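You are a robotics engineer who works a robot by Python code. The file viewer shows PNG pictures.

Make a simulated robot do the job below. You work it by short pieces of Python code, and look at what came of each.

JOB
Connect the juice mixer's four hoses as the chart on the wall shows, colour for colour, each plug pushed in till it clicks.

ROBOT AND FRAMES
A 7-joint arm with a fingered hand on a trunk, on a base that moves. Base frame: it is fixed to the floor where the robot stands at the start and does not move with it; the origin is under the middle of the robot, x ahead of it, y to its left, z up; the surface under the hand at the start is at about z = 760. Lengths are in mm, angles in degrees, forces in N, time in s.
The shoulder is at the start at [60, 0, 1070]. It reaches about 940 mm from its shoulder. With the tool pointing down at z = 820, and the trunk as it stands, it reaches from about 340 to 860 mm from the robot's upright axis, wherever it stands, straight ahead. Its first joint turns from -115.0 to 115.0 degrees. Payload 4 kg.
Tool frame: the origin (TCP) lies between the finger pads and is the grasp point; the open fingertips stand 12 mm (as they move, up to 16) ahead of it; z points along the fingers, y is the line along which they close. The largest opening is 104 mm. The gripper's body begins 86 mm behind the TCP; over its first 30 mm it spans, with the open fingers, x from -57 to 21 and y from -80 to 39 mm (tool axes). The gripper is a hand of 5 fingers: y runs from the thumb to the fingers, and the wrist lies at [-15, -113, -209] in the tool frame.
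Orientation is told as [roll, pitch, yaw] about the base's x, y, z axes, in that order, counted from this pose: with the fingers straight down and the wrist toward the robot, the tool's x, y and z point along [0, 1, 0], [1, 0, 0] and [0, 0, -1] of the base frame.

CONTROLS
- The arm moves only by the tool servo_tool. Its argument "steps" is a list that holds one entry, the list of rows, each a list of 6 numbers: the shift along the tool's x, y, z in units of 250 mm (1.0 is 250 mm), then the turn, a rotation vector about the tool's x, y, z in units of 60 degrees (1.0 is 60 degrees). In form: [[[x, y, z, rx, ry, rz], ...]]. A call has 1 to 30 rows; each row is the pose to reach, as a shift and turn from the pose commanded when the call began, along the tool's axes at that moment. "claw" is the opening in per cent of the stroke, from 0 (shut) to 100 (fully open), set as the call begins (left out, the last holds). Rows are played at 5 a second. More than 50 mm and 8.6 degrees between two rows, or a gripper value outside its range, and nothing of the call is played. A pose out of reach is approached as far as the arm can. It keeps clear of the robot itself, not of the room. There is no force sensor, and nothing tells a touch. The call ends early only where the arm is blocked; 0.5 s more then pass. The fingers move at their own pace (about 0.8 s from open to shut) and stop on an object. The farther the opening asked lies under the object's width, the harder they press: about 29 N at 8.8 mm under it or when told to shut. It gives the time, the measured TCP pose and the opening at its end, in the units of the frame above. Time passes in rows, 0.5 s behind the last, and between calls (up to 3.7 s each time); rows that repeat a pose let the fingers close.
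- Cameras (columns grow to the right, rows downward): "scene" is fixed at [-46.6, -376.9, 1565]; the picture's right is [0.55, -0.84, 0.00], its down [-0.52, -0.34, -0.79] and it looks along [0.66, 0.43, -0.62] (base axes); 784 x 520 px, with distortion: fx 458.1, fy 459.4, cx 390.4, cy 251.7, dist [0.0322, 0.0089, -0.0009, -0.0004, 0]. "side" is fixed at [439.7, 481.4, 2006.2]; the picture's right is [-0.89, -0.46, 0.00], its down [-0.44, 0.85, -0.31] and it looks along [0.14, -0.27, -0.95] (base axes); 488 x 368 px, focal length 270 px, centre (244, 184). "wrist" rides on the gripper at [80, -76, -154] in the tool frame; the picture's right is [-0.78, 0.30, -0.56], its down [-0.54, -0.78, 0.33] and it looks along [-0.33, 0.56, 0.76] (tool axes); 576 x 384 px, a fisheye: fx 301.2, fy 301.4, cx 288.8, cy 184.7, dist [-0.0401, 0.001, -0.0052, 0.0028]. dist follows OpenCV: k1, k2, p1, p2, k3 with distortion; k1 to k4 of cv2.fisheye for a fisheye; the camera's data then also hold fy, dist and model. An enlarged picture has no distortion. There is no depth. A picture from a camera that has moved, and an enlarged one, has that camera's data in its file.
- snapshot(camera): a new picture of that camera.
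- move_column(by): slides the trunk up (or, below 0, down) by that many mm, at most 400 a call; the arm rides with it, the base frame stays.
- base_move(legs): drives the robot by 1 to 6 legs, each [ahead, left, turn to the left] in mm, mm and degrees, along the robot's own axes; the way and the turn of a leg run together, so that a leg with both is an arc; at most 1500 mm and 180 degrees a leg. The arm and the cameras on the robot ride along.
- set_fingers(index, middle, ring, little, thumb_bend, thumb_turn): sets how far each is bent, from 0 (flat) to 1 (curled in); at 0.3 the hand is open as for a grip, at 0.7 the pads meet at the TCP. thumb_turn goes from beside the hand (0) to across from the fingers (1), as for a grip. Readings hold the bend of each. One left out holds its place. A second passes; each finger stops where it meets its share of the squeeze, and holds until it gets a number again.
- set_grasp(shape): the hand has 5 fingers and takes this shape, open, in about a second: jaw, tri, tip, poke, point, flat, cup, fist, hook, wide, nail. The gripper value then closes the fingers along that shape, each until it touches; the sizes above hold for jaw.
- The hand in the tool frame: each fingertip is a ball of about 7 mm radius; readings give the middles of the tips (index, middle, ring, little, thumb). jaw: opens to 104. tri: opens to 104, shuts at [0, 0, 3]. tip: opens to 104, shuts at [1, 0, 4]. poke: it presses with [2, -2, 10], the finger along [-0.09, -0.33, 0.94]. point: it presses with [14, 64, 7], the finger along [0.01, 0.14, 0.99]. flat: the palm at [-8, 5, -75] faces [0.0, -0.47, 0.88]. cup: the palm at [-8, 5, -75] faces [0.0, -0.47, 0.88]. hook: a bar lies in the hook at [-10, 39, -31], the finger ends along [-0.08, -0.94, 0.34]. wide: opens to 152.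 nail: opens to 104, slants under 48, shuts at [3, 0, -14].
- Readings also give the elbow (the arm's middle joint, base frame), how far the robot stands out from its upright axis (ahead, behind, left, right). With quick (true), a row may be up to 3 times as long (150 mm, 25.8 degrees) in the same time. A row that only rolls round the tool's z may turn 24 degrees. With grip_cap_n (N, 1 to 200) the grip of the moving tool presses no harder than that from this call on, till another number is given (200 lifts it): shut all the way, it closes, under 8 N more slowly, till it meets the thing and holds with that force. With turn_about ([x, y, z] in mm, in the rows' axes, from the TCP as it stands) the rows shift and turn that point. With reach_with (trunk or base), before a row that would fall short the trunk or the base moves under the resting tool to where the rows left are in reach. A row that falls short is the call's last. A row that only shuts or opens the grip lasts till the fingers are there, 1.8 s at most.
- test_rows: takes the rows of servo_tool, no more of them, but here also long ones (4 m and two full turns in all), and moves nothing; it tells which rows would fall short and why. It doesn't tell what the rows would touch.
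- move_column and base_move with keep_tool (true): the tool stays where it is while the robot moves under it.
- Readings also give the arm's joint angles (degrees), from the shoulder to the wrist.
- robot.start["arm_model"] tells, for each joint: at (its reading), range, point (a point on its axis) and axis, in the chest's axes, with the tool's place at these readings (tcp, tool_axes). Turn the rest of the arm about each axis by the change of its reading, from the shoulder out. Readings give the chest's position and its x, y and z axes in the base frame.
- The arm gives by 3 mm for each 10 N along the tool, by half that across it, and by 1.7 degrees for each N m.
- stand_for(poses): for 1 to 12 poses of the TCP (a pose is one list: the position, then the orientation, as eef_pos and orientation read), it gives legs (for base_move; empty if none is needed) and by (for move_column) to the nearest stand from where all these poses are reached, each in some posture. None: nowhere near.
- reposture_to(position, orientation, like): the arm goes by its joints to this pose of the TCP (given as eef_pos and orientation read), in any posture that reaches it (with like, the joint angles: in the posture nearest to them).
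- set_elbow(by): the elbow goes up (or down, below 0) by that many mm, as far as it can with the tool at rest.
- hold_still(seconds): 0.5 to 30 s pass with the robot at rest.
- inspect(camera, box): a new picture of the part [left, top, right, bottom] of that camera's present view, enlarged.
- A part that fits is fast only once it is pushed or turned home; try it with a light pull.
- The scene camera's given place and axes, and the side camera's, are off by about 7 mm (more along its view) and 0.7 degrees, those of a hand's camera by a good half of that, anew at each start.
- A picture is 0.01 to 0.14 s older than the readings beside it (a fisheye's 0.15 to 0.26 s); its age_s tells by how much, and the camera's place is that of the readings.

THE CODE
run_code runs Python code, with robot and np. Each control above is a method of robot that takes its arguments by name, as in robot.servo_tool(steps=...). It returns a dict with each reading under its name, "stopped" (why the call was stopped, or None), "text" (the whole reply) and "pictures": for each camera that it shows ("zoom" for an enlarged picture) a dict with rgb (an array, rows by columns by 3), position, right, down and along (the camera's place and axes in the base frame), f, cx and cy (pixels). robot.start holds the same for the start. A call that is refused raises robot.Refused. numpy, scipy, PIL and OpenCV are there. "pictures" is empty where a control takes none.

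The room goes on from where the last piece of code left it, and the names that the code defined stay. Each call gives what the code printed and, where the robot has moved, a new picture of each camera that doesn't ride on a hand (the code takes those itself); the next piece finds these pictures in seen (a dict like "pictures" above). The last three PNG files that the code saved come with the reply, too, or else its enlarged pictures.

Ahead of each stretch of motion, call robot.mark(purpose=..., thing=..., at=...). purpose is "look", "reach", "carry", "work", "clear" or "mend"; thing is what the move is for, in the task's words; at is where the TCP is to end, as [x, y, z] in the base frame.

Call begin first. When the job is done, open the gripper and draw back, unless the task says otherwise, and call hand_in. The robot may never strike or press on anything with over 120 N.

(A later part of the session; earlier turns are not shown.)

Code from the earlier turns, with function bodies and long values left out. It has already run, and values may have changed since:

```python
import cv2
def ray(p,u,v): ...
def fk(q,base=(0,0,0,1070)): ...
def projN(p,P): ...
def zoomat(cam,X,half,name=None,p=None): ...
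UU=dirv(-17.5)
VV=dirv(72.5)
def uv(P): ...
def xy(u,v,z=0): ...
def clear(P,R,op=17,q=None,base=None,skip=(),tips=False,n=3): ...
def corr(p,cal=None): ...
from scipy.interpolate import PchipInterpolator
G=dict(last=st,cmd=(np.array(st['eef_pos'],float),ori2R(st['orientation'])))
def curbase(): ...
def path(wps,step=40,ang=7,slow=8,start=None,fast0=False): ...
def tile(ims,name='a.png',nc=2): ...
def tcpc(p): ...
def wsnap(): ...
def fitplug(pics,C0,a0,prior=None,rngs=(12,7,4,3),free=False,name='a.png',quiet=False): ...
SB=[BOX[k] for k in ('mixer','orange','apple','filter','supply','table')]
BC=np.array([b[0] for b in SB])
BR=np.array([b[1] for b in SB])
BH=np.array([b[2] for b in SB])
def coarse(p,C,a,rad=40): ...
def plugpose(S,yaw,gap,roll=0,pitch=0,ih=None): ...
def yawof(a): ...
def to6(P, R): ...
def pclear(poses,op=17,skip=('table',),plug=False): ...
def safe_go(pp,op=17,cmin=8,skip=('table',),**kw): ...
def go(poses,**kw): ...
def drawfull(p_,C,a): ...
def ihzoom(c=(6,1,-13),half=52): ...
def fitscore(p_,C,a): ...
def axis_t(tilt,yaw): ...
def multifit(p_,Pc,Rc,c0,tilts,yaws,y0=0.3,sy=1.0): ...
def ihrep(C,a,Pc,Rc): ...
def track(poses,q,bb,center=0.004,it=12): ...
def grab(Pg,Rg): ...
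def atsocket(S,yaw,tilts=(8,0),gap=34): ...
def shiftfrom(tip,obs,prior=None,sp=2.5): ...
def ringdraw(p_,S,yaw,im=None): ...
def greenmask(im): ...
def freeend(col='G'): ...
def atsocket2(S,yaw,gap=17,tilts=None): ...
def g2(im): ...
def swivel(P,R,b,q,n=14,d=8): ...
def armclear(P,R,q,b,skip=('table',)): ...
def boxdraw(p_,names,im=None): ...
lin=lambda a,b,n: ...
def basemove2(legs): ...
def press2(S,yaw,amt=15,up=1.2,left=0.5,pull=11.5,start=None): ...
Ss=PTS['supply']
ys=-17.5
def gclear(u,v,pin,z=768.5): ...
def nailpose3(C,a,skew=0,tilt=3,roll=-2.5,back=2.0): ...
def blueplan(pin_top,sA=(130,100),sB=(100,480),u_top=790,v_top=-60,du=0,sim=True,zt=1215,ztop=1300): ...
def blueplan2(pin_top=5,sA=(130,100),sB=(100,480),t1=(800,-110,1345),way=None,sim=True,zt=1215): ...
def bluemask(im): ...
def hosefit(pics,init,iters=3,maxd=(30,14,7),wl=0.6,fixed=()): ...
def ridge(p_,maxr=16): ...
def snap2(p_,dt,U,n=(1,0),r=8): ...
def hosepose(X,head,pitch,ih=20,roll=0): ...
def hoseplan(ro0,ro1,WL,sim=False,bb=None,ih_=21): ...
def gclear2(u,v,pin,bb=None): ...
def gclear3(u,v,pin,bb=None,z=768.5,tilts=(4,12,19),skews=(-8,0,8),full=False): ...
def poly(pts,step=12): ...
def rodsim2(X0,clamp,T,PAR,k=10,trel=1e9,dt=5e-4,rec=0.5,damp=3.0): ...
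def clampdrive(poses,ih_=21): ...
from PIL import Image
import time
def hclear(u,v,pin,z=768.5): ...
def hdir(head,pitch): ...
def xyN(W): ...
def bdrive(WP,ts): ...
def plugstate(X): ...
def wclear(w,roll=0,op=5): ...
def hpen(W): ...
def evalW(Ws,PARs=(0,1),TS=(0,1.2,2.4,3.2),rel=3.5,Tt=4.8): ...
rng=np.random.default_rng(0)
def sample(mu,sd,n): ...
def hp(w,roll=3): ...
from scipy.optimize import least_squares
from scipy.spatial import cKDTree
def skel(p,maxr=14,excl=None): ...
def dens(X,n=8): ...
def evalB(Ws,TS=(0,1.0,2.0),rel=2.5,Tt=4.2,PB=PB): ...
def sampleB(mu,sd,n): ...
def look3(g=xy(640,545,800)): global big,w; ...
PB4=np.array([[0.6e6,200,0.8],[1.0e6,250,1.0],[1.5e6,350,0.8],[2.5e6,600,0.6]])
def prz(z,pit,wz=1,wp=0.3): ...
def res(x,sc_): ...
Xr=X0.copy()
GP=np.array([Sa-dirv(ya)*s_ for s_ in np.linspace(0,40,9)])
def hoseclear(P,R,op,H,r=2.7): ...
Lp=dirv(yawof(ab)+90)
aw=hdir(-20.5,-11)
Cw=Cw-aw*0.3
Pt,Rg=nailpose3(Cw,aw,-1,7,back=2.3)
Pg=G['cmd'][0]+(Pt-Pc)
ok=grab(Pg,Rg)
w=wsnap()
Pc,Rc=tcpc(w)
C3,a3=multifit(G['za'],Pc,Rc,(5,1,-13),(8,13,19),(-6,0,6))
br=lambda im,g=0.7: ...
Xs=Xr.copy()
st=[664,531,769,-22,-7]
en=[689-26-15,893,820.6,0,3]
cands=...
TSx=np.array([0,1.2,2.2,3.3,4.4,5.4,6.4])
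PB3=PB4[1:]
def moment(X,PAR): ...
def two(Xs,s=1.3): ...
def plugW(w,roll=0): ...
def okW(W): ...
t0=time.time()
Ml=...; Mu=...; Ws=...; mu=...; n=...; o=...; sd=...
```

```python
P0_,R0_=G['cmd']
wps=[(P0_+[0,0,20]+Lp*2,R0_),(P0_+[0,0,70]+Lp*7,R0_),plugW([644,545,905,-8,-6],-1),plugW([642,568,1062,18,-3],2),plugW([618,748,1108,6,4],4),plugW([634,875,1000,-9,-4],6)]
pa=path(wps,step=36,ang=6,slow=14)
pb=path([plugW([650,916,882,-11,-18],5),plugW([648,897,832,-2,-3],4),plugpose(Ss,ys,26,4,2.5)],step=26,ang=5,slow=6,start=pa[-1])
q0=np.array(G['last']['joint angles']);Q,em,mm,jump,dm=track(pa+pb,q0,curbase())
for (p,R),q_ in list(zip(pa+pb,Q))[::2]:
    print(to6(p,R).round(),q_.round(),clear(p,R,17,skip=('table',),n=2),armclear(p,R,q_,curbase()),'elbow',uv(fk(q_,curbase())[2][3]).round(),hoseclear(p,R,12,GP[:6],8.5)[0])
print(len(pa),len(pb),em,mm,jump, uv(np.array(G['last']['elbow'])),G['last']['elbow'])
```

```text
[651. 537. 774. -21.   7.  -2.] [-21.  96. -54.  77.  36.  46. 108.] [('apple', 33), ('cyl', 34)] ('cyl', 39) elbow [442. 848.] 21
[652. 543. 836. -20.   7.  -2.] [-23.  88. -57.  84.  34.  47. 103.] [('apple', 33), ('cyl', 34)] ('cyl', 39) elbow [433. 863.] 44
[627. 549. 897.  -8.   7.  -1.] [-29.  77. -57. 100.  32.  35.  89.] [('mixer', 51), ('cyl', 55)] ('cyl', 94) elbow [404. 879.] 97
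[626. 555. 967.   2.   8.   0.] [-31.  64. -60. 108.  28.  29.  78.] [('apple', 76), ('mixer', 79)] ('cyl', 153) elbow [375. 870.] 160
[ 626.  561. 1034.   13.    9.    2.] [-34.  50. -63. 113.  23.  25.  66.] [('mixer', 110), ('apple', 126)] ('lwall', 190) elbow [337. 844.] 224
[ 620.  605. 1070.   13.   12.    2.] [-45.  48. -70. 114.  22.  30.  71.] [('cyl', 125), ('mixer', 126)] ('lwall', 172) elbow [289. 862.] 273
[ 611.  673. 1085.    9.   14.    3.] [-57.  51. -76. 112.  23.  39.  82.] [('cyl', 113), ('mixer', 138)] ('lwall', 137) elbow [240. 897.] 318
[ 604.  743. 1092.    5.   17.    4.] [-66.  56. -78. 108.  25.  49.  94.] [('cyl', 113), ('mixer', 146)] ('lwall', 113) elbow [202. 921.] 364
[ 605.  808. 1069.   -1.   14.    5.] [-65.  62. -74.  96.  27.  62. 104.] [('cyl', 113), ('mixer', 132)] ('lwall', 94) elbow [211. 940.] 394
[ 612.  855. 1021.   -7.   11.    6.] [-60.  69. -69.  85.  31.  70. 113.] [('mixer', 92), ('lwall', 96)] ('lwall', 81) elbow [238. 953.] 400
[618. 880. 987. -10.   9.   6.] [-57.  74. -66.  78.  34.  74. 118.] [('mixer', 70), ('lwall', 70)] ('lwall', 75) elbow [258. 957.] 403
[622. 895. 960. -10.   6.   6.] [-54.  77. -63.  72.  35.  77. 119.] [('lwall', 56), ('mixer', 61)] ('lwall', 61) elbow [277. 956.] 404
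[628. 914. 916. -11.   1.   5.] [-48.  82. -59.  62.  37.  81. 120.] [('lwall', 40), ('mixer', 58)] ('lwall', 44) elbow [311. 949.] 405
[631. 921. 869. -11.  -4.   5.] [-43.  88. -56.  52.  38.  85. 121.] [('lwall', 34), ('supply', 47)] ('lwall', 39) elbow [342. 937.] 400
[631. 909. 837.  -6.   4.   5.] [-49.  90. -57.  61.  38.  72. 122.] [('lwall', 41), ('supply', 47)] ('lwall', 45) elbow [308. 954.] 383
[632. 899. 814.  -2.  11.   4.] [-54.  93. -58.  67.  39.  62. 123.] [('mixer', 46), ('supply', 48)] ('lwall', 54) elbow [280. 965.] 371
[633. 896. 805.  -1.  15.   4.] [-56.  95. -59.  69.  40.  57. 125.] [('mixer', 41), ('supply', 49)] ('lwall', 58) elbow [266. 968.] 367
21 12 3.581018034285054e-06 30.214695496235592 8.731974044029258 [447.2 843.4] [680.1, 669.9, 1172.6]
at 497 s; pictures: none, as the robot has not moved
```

```python
robot.mark(purpose='carry',thing='blue hose plug to SUPPLY',at=[float(x) for x in pb[-1][0]])
safe_go(pa,op=12)
print('elbow',uv(np.array(G['last']['elbow'])),G['last']['elbow'][2],G['last']['fingertips'][0],G['last']['fingertips'][4])
w=wsnap();Pc,Rc=tcpc(w);zb=ihzoom()
C3,a3=multifit(zb,Pc,Rc,G['ih'][0],(8,13,19),(-6,0,6));ihrep(C3,a3,Pc,Rc)
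tile([br(drawfull(zb,C3,a3)),np.asarray(w['rgb']),corr(zoomat('scene',xy(580,800,950),100,None))['rgb'],corr(zoomat('side',xy(560,820,950),60,None))['rgb']],'a.png',2)
```

```text
21 rows; end q [-57.  74. -66.  78.  34.  74. 118.] err 0 margin 38 jump 9 ('cyl', 30, 1)
t 501.5 pos [854.6, 654.0, 984.1] ori [8.6, 5.8, -117.7] w 0.0 q [-57.1, 72.7, -65.2, 78.8, 33.4, 73.9, 117.8] base [291.9, 554.3, 0.0] 1213.6 stopped None
elbow [257.1 956.3] 1317.1 [4.3, 6.6, -12.3] [2.4, -13.0, -14.7]
scores [np.int64(25), np.int64(23), np.int64(23), np.int64(23), np.int64(22), np.int64(22), np.int64(20), np.int64(20), np.int64(19)]
tool c [  4.9   0.6 -17.5] tilt 19.1 yaw -5.2 tip [31.  -1.9 -8.4]
at 506 s; pictures: scene, side, a.png
```

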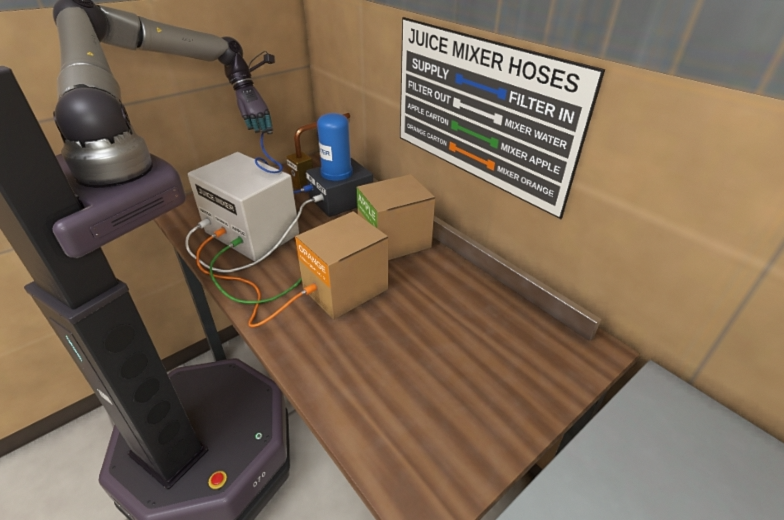

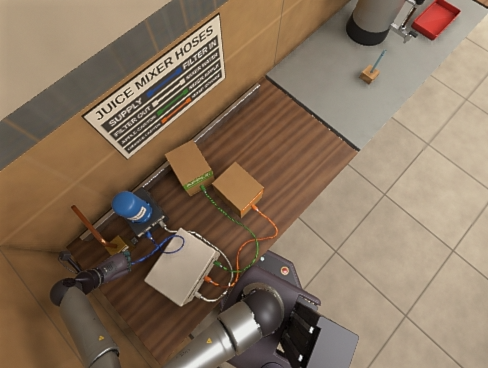

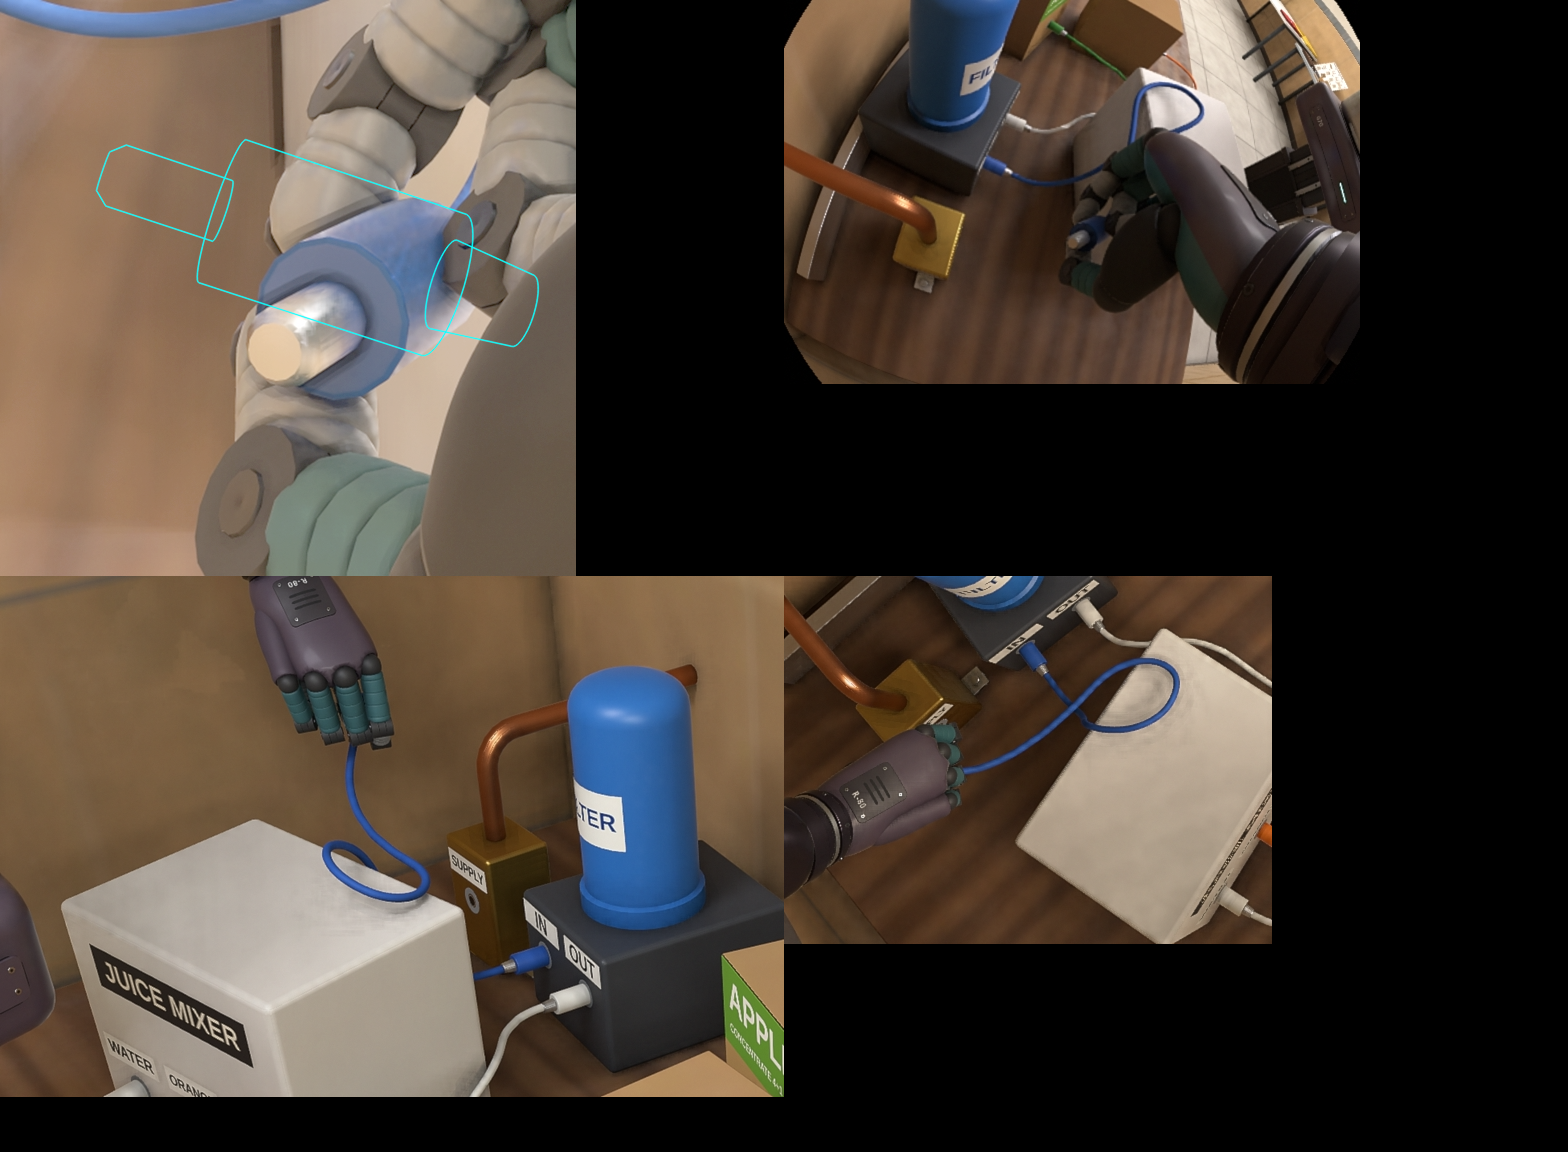

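```python
res_=[]
for t_ in (-60,-45,-30):
    for y_ in (-40,-25,-10):
        a_=Rc@axis_t(t_,y_);o_,d_=ray(zb,385,280);C0=o_+d_*np.linalg.norm(Pc+Rc@np.array([3,-2,-20.])-o_)
        C_,a_=fitplug([zb],coarse(zb,C0,a_,20),a_,prior=lambda C,a:[(Rc[:,0]@(C-Pc)-3)/4.0],name=None,rngs=(14,8,5,3),quiet=True);res_.append((fitscore(zb,C_,a_),C_,a_))
res_.sort(key=lambda r:-r[0])
for s_,C_,a_ in res_[:4]:print(s_,end=' ');ihrep(C_,a_,Pc,Rc)
_,C3,a3=res_[0];print(uv(C3),C3[2],yawof(a3)+17.5,np.degrees(np.arcsin(a3[2])))
zs=corr(zoomat('scene',C3,22,None));zd=corr(zoomat('side',C3,16,None))
tile([br(drawfull(zb,C3,a3)),br(drawfull(zs,C3,a3)),br(zs['rgb']),br(drawfull(zd,C3,a3))],'a.png',2)
print(G['last']['fingertips'],G['last']['gripper_width'])
r=robot.snapshot(camera='side');print({k:v for k,v in r.items() if k in('fingertips','gripper_width','finger bend','time')}, list(r.keys()))
```

```text
69 tool c [  0.9  -4.2 -22.3] tilt -37.1 yaw -42.2 tip [ 17.3 -22.9 -34.7]
39 tool c [  1.8  -5.2 -26.4] tilt -29.4 yaw -42.7 tip [ 19.6 -24.  -36.4]
34 tool c [  1.7  -0.1 -19.5] tilt -43.9 yaw -9.7 tip [ 21.4  -4.8 -38.5]
33 tool c [ -1.9  -2.  -17.7] tilt -62.0 yaw -13.3 tip [ 10.8  -8.4 -41.5]
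[616.8 882.9] 1007.2529019300027 39.72337149933355 36.49018526696201
[[4.3, 6.6, -12.3], [-7.9, -3.9, -52.0], [-25.3, -6.8, -57.5], [-35.3, -8.4, -63.5], [2.4, -13.0, -14.7]] 0.0
{} ['stopped', 'text', 'taken', 'pictures']
at 511 s; pictures: a.png
```

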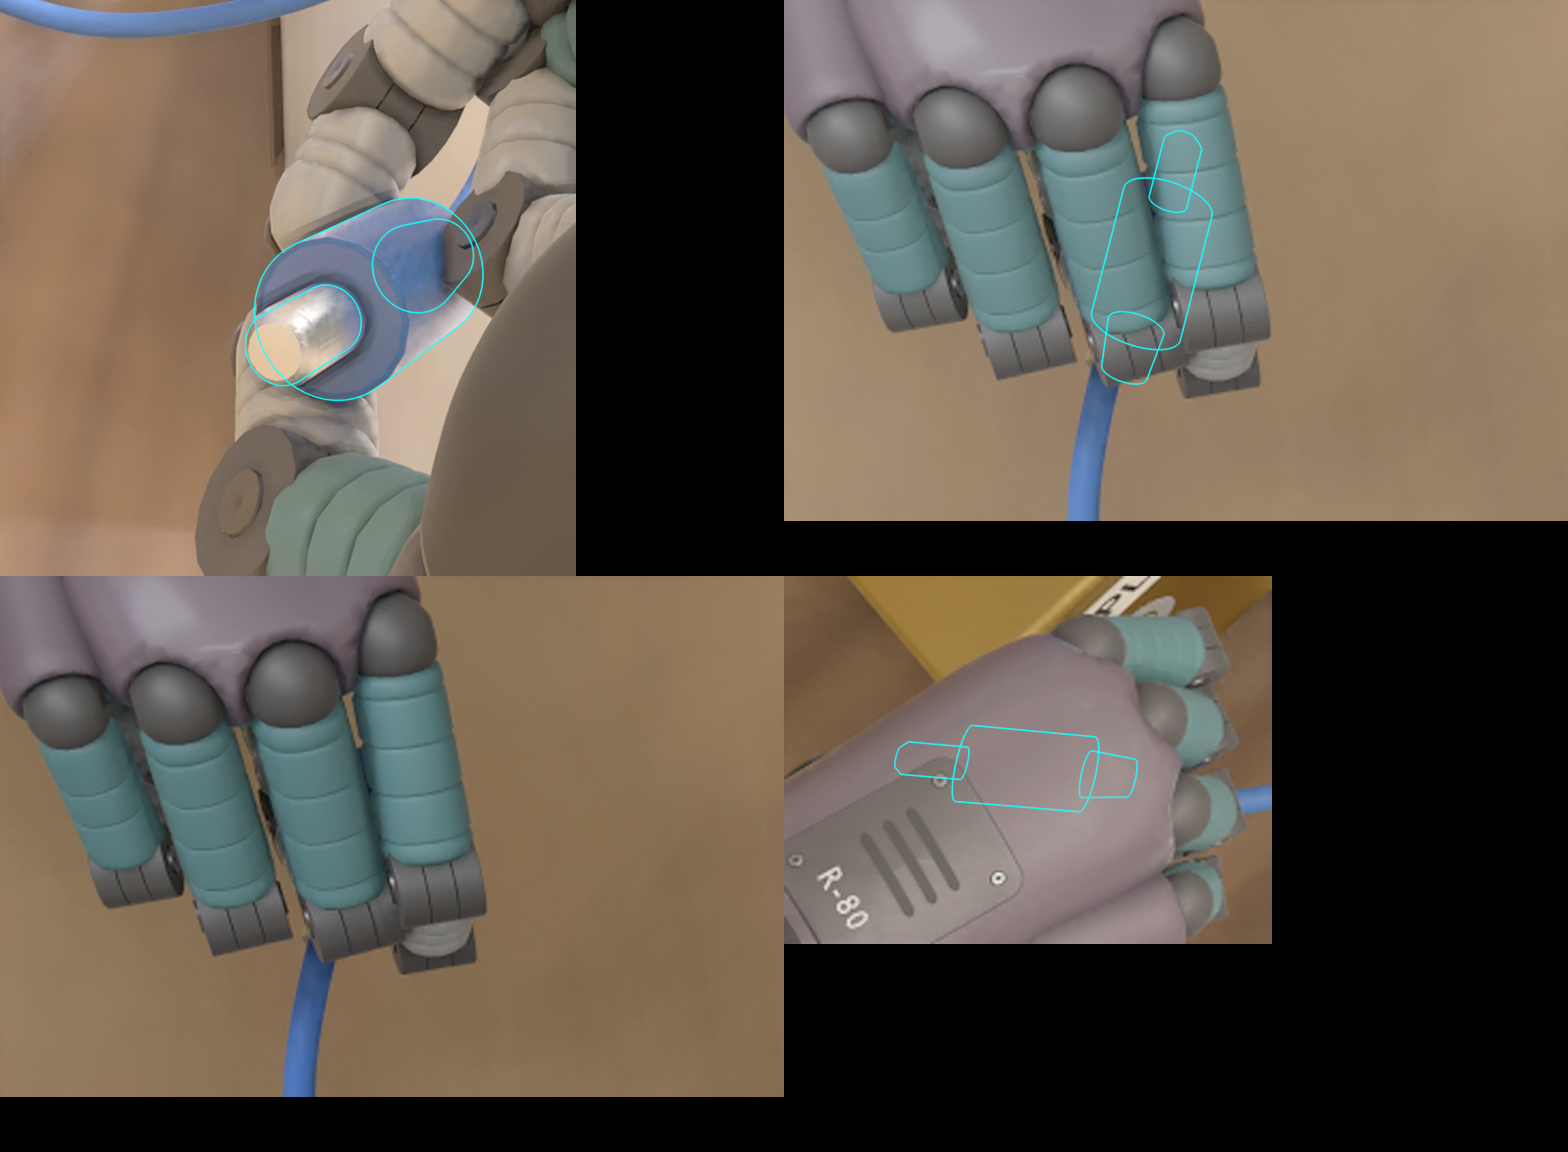

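```python
zb2=ihzoom();w=wsnap();Pc,Rc=tcpc(w)
C4,a4=fitplug([zb2],C3,a3,prior=lambda C,a:[(Rc[:,0]@(C-Pc)-1)/4.0],name=None,rngs=(10,5,3),quiet=True);print(fitscore(zb2,C4,a4),end=' ');ihrep(C4,a4,Pc,Rc)
views=[corr(zoomat('scene',xy(580,800,950),100,None)),corr(zoomat('side',xy(560,800,950),45,None)),corr(zoomat('wrist',xy(560,740,920),120,None,w))]
tile([br(drawfull(zb2,C4,a4))]+[v_['rgb'] for v_ in views],'a.png',2)
pins=list(range(-180,180,15))
print('        '+' '.join('%4d'%p for p in pins))
for u in (320,400,480,560,620):
    for v in (900,940,980):
        print(u,v,' '.join('%4d'%hclear(u,v,p)[0] for p in pins))
print(robot.start['arm_model'] if False else [j['range'] for j in robot.start['arm_model']['joints']] if 'joints' in robot.start['arm_model'] else robot.start['arm_model'])
```

```text
16 tool c [  2.   -6.2 -25.1] tilt -38.3 yaw -39.8 tip [ 18.7 -23.9 -38.3]
        -180 -165 -150 -135 -120 -105  -90  -75  -60  -45  -30  -15    0   15   30   45   60   75   90  105  120  135  150  165
320 900  -25  -47  -45  -29  -24   -6   16   27   32   39   33   25   31   31   22   27   26   20    7    6    6    3   -4  -15
320 940  -26  -36   -6    3   15   33   33   33   33   10   -7  -15    1   30   41   53   53   42   42   43   42   35   22    0
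320 980  -15    3   33   37   33   33   36   21   -7  -30  -47  -55  -39  -10    1   13   31   52   63   67   74   68   42   10
400 900  -74  -59  -48  -48  -42  -24   -3   21   27   25   20   13    7    1    1    0  -10  -16  -16  -16  -24  -41  -55  -72
400 940  -57  -38  -22  -16   -3   15   25   20   20   10   -7  -15    1   30   38   34   25   23   23   23   10  -17  -42  -55
400 980  -34  -10   16   23   29   26   27   21   -7  -30  -47  -55  -39  -10    1   13   31   46   49   51   45   13  -12  -27
480 900  -48  -48  -31   -7    9   19   29   29   26   15    4   -4  -12  -17  -17  -18  -28  -34  -34  -34  -54  -70  -64  -48
480 940  -25  -32  -22    2   23   42   48   46   33   10   -7  -15    1   21   21   18   11    5    5    5  -18  -43  -57  -26
480 980    4    5    0   20   29   37   36   21   -7  -30  -47  -55  -39  -10    1   13   31   32   34   35   20   -7  -30  -11
560 900   -1   10   14   22    8   18   29   24   13    9   12   11    2   -9  -10  -11  -14  -22  -30  -44  -58  -42  -38  -23
560 940    8   14   13   15   21   41   42   33   21   10   -7  -15    1   14   14   17   17   14    7   -5  -37  -18  -13  -11
560 980   15   15   11   29   33   41   41   21   -7  -30  -47  -55  -39  -10    1   13   31   32   31   32    2   -9   14   16
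620 900    1   -4  -14  -18  -18   -8   -7   -6   10   16   24   25   34   44   44   37   23   -1  -28  -34   -4   -4   -6   -4
620 940    2   -4  -14  -11    1    0    2    7    8   10   -7  -15    1   30   39   40   30   21   12  -19    1    1    1    2
620 980    9   -2    0   15   14   13    9    6   -7  -30  -47  -55  -39  -10    1   13   31   30   27   20    5   18   19   17
{'at': [-6.22, 3.58, -3.91, 98.58, -1.82, 40.89, 3.37], 'range': [[-112.0, 112.0], [-18.0, 155.0], [-147.0, 147.0], [2.0, 152.0], [-164.0, 164.0], [-115.0, 115.0], [-172.0, 172.0]], 'point': [[59.1, -0.7, -99.8], [59.0, -0.7, 0.2], [65.4, -0.1, 105.0], [80.4, 1.4, 349.5], [189.8, 5.7, 326.0], [422.3, 15.0, 276.2], [464.5, 15.1, 220.3]], 'axis': [[0.0009, 0.0007, -1.0], [-0.1084, 0.9941, 0.0006], [0.0611, 0.0061, 0.9981], [-0.0405, 0.9992, -0.0036], [0.977, 0.0389, -0.2095], [-0.0472, 0.9983, -0.0347], [0.6025, 0.0008, -0.7981]], 'slides': [False, False, False, False, False, False, False], 'tcp': [536.0, 30.2, 67.1], 'tool_axes': [[-0.0002, 1.0, 0.0008], [1.0, 0.0002, 0.0009], [0.0009, 0.0008, -1.0]]}
at 515 s; pictures: a.png
```

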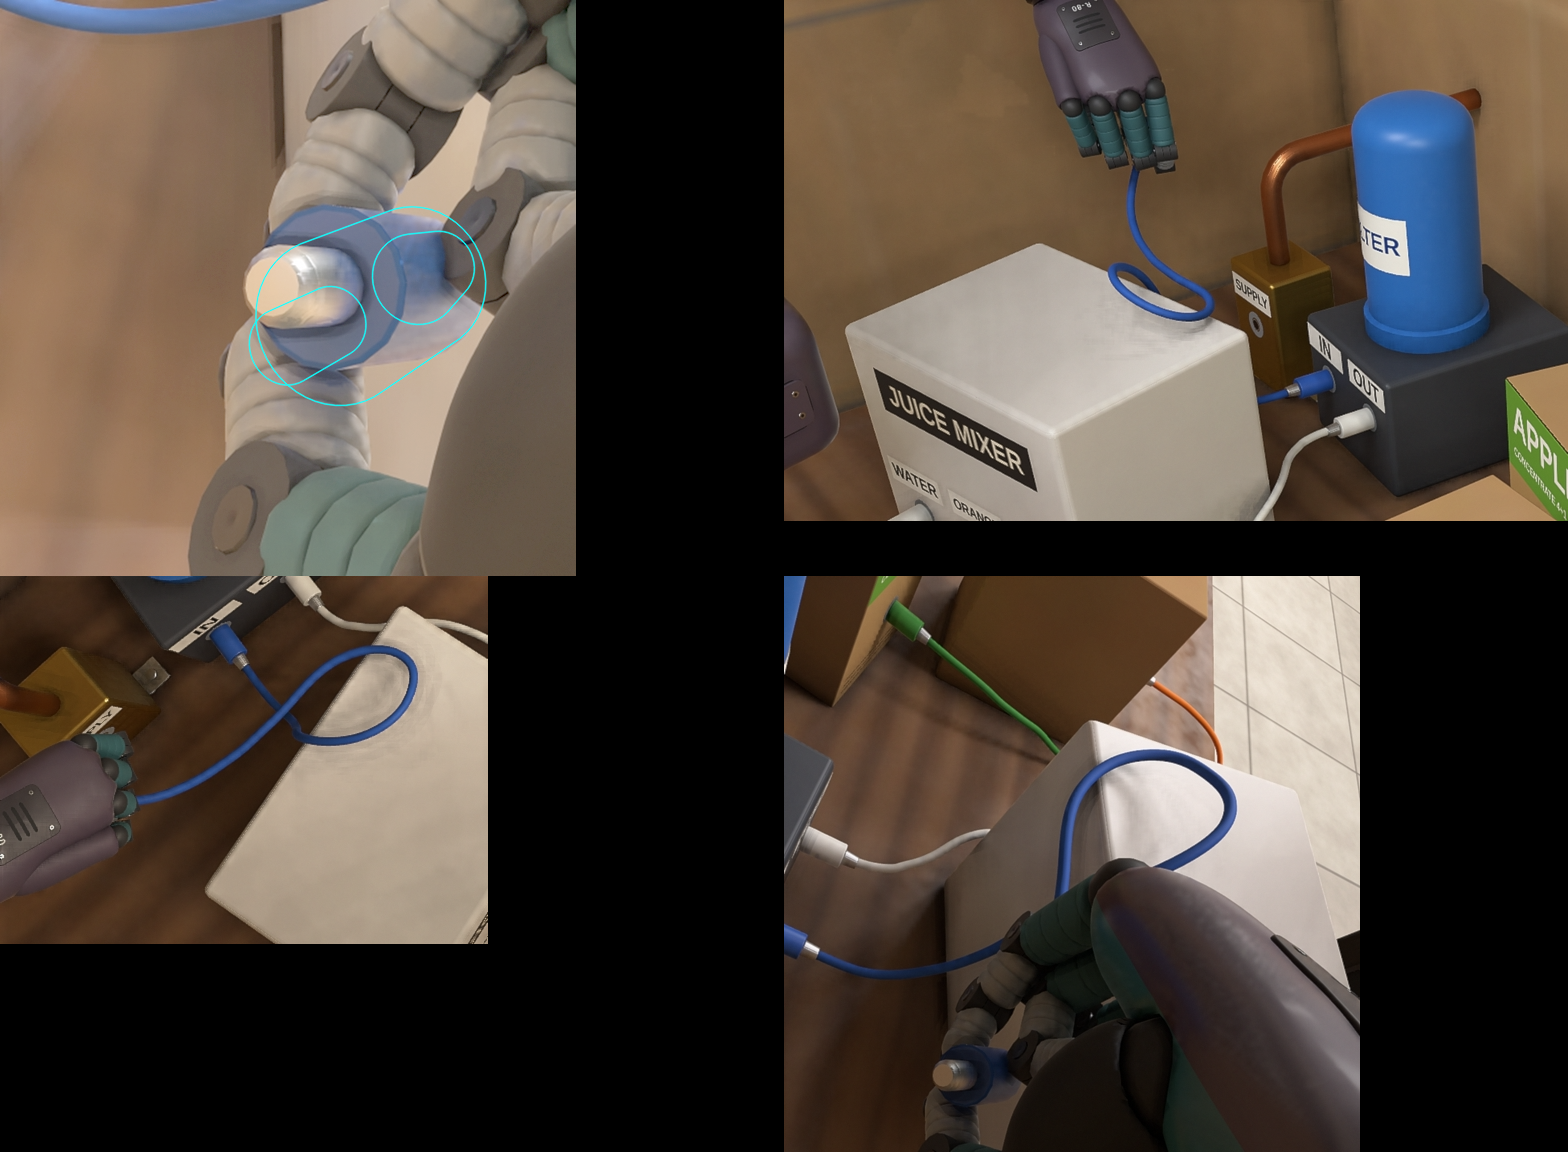

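```python
robot.mark(purpose='mend',thing='blue hose plug',at=[float(x) for x in G['cmd'][0]])
go([G['cmd']],grip_cap_n=7);print(G['last']['fingertips'][0],G['last']['fingertips'][4])
def der(X0,drive,T,PAR,Th0=0.,trel=1e9,dt=5e-4,rec=0.25,damp=3.0):
    """PAR: EI, plug weight, mu, GJ/EI. drive(t)->(plug centre, pin direction, spin about the pin)"""
    B=len(PAR);X=np.array(np.broadcast_to(X0,(B,)+np.shape(X0)[-2:]),float);N=X.shape[1];V=np.zeros_like(X);l=25.;Th=np.zeros(B)+Th0
    m=np.full((B,N),l);m[:,1]+=PAR[:,1]*0.8;m[:,0]+=PAR[:,1]*0.2;kb=np.repeat((PAR[:,0]*9810/l**3)[:,None],N-2,1);kb[:,0]*=4;kb=kb[...,None];mu=PAR[:,2][:,None];out=[];TH=[]
    rad=np.full(N,2.7);rad[0]=3.6;rad[1]=8.5;kt=PAR[:,0]*PAR[:,3]*9810/590.;far=np.abs(np.arange(2*N-1)[:,None]-np.arange(2*N-1))>5;sp0=None;Fs=0
    thr=PAR[:,1]*PAR[:,2]*8.5*9810/kt
    for s in range(int(T/dt)):
        t=s*dt;on=t<trel
        if s%4==0 and on:
            P,a,sp=drive(t);tg=np.stack([P+a*l,P],1);vt=(tg-X[:,:2])/(4*dt)
            if sp0 is not None:Th+=sp-sp0
            sp0=sp
        if on:V[:,:2]=vt
        else:Th-=np.sign(Th)*np.maximum(0,abs(Th)-thr)*dt/0.25
        e=X[:,1:]-X[:,:-1];L=np.sqrt((e*e).sum(2,keepdims=True));u=e/L;dv=V[:,1:]-V[:,:-1]
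        fs=(2.5e7*(L-l)+3e3*(dv*u).sum(2,keepdims=True))*u
        u0,u1=u[:,:-1],u[:,1:];kbv=(u0[...,[1,2,0]]*u1[...,[2,0,1]]-u0[...,[2,0,1]]*u1[...,[1,2,0]])/(1+(u0*u1).sum(2,keepdims=True))/l
        g=np.zeros_like(e);g[:,:-1]+=kbv;g[:,1:]+=kbv;rate=(g*dv).sum((1,2));Th+=rate*dt;fs=fs+(kt*(Th+0.0008*rate))[:,None,None]*g
        c=kb*((e[:,1:]-e[:,:-1])+0.0008*(dv[:,1:]-dv[:,:-1]))
        F=np.zeros_like(X);F[:,:-1]+=fs;F[:,1:]-=fs;F[:,:-2]-=c;F[:,1:-1]+=2*c;F[:,2:]-=c
        if s%5==0:
            Y=np.empty((B,2*N-1,3));Y[:,::2]=X;Y[:,1::2]=(X[:,1:]+X[:,:-1])/2;D=Y[:,:,None]-Y[:,None];dn=np.sqrt((D*D).sum(3))+1e-6
            fy=(D*(np.maximum(0,14-dn)*far/dn)[...,None]).sum(2)*6e5;Fs=fy[:,::2].copy();Fs[:,1:]+=fy[:,1::2]/2;Fs[:,:-1]+=fy[:,1::2]/2
            Lc=np.einsum('bnki,kij->bnkj',X[:,:,None]-BC,BR);d=np.abs(Lc)-BH;d[:,:,:-1]+=8;dp=np.maximum(d,0);ds=np.sqrt((dp*dp).sum(3))
            inside=ds<1e-9;nn=np.where(inside[...,None],d==d.max(3,keepdims=True),dp/np.maximum(ds,1e-9)[...,None])*np.sign(Lc);ds=np.where(inside,d.max(3),ds)
            nw=np.einsum('bnkj,kij->bnki',nn,BR);kk=ds[...,:-1].argmin(2)[...,None];wl=1090-X@VV
            CN=[np.take_along_axis(nw,kk[...,None],2)[:,:,0],nw[:,:,-1],-VV+0*X];CD=[np.take_along_axis(ds,kk,2)[...,0]-rad-11,ds[...,-1]-rad,wl-rad];Xc=X.copy()
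        V+=dt*((F+Fs)/m[...,None]-damp*V);V[...,2]-=dt*9810
        for n_,d_ in zip(CN,CD):
            g=d_+((X-Xc)*n_).sum(2);vn=(V*n_).sum(2);j=np.maximum(0,-vn-np.where(g>0,g/dt,g*0.02/dt))
            vt_=V-vn[...,None]*n_;sp_=np.sqrt((vt_*vt_).sum(2))+1e-9
            V+=j[...,None]*n_-vt_*np.minimum(1,mu*j/sp_)[...,None]
        if on:V[:,:2]=vt
        V[:,-2:]=0;X+=V*dt
        if s%int(rec/dt)==0:out.append(X.copy());TH.append(Th.copy())
    out.append(X.copy());TH.append(Th.copy());return np.array(out),np.degrees(TH)
def pdrive(WP,ts):
    f=PchipInterpolator(ts,WP,axis=1);tt=np.linspace(0,ts[-1],200);W=f(tt)
    S=np.concatenate([np.zeros((len(WP),1)),np.cumsum(np.radians(np.diff(W[...,3],axis=1))*np.sin(np.radians(W[:,1:,4])),1)],1);fs=PchipInterpolator(tt,S,axis=1)
    def d(t):
        t=min(t,ts[-1]);w_=f(t);return xyN(w_[:,:3]),hdir(w_[:,3],w_[:,4]),fs(t)
    return d
def resamp(P,n=27):
    s=np.r_[0,np.cumsum(np.linalg.norm(np.diff(P,axis=0),axis=1))];return PchipInterpolator(s,P)(np.linspace(0,s[-1],n))
def relax(X):
    X=X.copy()
    for it in range(400):
        e=np.diff(X,axis=0);L=np.linalg.norm(e,axis=1,keepdims=True);c_=(L-25)*e/L*0.4;X[:-2]+=c_[:-1];X[1:-2]-=c_[:-2]
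    return X
def snake(X0,views,SK,Cb,ab,wa=0.5):
    def res(x,sc_):
        X=X0.copy();X[:-2]=x.reshape(-1,3);r=[(np.linalg.norm(np.diff(X,axis=0),axis=1)-25)*1.0,(0.2*np.diff(X,2,axis=0)).ravel(),(0.25*np.diff(X,3,axis=0)).ravel(),(X[1]-Cb)*2,(X[0]-X[1]-ab*25)*wa]
        D=dens(X,20)
        for p,S in zip(views,SK):
            if len(S)==0:continue
            S=S[::max(1,len(S)//70)];U=projN(p,D);d,i=cKDTree(U).query(S);mm=d*np.linalg.norm(D[i]-p['position'],axis=1)/p['f'];r.append(0.7*sc_*np.arcsinh(mm/sc_)**0.999*np.where(mm<35,1,0.1))
        return np.concatenate(r)
    x=X0[:-2].ravel()
    for sc_ in (10,3):x=least_squares(res,x,args=(sc_,),max_nfev=30).x
    X=X0.copy();X[:-2]=x.reshape(-1,3);print([(int(uv(p)[0]),int(uv(p)[1]),int(p[2])) for p in X],np.linalg.norm(np.diff(X,axis=0),axis=1).round());ims=[]
    for p,S in zip(views,SK):
        im=np.ascontiguousarray(np.asarray(p['rgb']).astype(np.uint8))
        for q_ in S:im[int(q_[1]),int(q_[0])]=(255,255,255)
        for q_ in projN(p,X):cv2.circle(im,(int(q_[0]),int(q_[1])),2,(255,0,0),-1)
        ims.append(im)
    return X,ims
def turning(X):
    e=-np.diff(X,axis=-2)[...,::-1,:];h=np.unwrap(np.arctan2(e[...,1],e[...,0]),axis=-1);return np.degrees(h[...,-1]-h[...,0])
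Xold=Xs.copy()
try:
    SK=[skel(p,m_) for p,m_ in zip(views,(9,6,10))]
    SK[0]=SK[0][SK[0][:,0]<505];SK[2]=SK[2][SK[2][:,1]<430]
    g0=np.array([(632,896,1022),(617,883,1007),(603,868,992),(598,830,962),(590,780,955),(570,730,968),(550,690,972),(520,680,972),(500,715,975),(515,760,978),(545,785,962),(560,785,900),(590,785,840),(630,780,820),(651,780,820),(676,777,820)],float)
    X0=resamp(xyN(g0));X0[-2:]=Xold[-2:]
    Xr,ims=snake(X0,views,SK,C3,a3);Xs=relax(Xr);ims.append(br(ihzoom()['rgb']));tile(ims,'b.png',2)
    s0=[617,883,1007,35,36]
    cands={'L1':[s0,[540,930,1090,85,45],[400,975,1130,115,50],[345,975,930,130,25],[335,975,785,135,0]],
    'L2':[s0,[560,940,980,85,30],[450,975,900,115,20],[370,980,830,130,10],[320,980,785,135,0]],
    'X1':[s0,[610,920,960,60,30],[600,960,880,80,20],[595,975,820,85,10],[590,980,785,85,0]],
    'X2':[s0,[560,960,1120,60,55],[440,960,1060,60,55],[520,910,880,30,30],[625,905,785,15,0]],
    'X3':[s0,[540,950,1150,60,60],[380,970,1000,60,60],[480,930,860,20,30],[625,905,785,15,0]],
    'R1':[s0,[620,720,1060,0,30],[570,520,1040,-50,20],[530,380,990,-80,10],[520,330,945,-80,0]]}
    PD=np.array([[1.5e6,400,0.7,0.7],[1.5e6,400,0.7,2.5],[0.8e6,300,0.9,1.0]]);n=len(cands);t0=time.time()
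    o,TH=der(Xs,pdrive(np.repeat(np.array(list(cands.values()),float),3,0),np.array([0,1.1,2.2,3.2,4.2])),6.6,np.tile(PD,(n,1)),trel=4.6)
    print(time.time()-t0)
    for i,k in enumerate(cands):
        for j in range(3):b=i*3+j;print(k,j,'twist',TH[[4,8,12,16,18,-1],b].round(),'turn',turning(o[[0,18,-1],b]).round(),plugstate(o[-1,b]).round())
    Image.fromarray(np.vstack([np.hstack([two(o[-1,i*3:i*3+3],1.0)[100:620,:620] for i in rr]) for rr in ((0,1,2),(3,4,5))])).save('a.png')
except Exception as ex:
    import traceback;traceback.print_exc()
```

```text
t 515.4 pos [854.8, 654.2, 984.2] ori [8.6, 5.9, -117.6] w 0.0 q [-57.0, 72.6, -65.2, 78.7, 33.4, 73.9, 117.7] base [291.9, 554.3, 0.0] 1213.6 stopped None
[4.1, 4.2, -12.2] [2.2, -14.6, -13.7]
[(633, 894, 1021), (616, 882, 1006), (596, 870, 991), (580, 854, 977), (570, 832, 966), (566, 807, 959), (566, 782, 956), (567, 757, 955), (569, 731, 956), (566, 706, 958), (554, 684, 963), (534, 670, 971), (513, 673, 982), (500, 691, 991), (501, 715, 994), (514, 736, 990), (530, 750, 979), (544, 759, 961), (554, 765, 939), (561, 768, 915), (567, 769, 891), (574, 771, 868), (586, 774, 846), (604, 777, 830), (626, 780, 821), (651, 780, 820), (676, 777, 820)] [25. 27. 27. 26. 26. 25. 25. 26. 26. 26. 25. 24. 24. 24. 24. 25. 25. 25.
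 25. 25. 25. 25. 24. 24. 25. 25.]
38.15071153640747
L1 0 twist [187. 242. 237. 283. 300.  77.] turn [221. -39. -16.] [342. 975. 774. 158. -23.]
L1 1 twist [43. 44. 50. 60. 62. 22.] turn [221. 321. 338.] [341. 972. 770. 152.   4.]
L1 2 twist [ 34. 277. 257. 187. 186.  97.] turn [ 221.  -39. -109.] [319. 993. 770.  65.   1.]
L2 0 twist [ 1. 48. 63. 83. 86. 77.] turn [221. 321. 339.] [335. 973. 770. 153.   4.]
L2 1 twist [ 3. 39. 56. 64. 63. 22.] turn [221. 321. 340.] [336. 972. 770. 154.   3.]
L2 2 twist [28. 40. 70. 78. 80. 75.] turn [221. 321. 337.] [329. 976. 770. 151.   3.]
X1 0 twist [-6. 33. 55. 61. 63. 35.] turn [221. 271. 314.] [589. 979. 770. 128. -11.]
X1 1 twist [ 0. 31. 51. 58. 59.  8.] turn [221. 271. 312.] [588. 978. 770. 126. -11.]
X1 2 twist [ 8. -4. 17. 28. 31. 30.] turn [221. 271. 279.] [590. 978. 770.  93. -11.]
X2 0 twist [146. 232. 164.  76.  63.  65.] turn [221. 201. 200.] [625. 905. 770.  14. -10.]
X2 1 twist [116. 148. -23.  30.  18.  -0.] turn [221. 201. 301.] [629. 909. 770. 115.   3.]
X2 2 twist [146. 162. -38.  23.  37.  55.] turn [221. 201. 301.] [650. 906. 770. 115. -13.]
X3 0 twist [165. 216. 156.  63.  67.  68.] turn [221. 201. 204.] [622. 901. 770.  18. -10.]
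X3 1 twist [138. 157.  52.  75. -63. -22.] turn [221. 201. 158.] [634. 919. 770. -28.   4.]
X3 2 twist [179. 165.  54. 115. 153.  97.] turn [ 221.  201. -230.] [629. 915. 770. -56.   2.]
R1 0 twist [-32.  74.   9.  -1.  -4.  -0.] turn [221. 106.  96.] [521. 332. 942. -90.  -6.]
R1 1 twist [  1.  80. 121. 100.  96.  21.] turn [221. 106.  93.] [521. 331. 942. -93.  -1.]
R1 2 twist [-31.  -1.  -3.  -3.  -4. -11.] turn [221. 106.  48.] [ 500.  415.  948. -138.   27.]
at 519 s; pictures: scene, side, b.png, a.png
```

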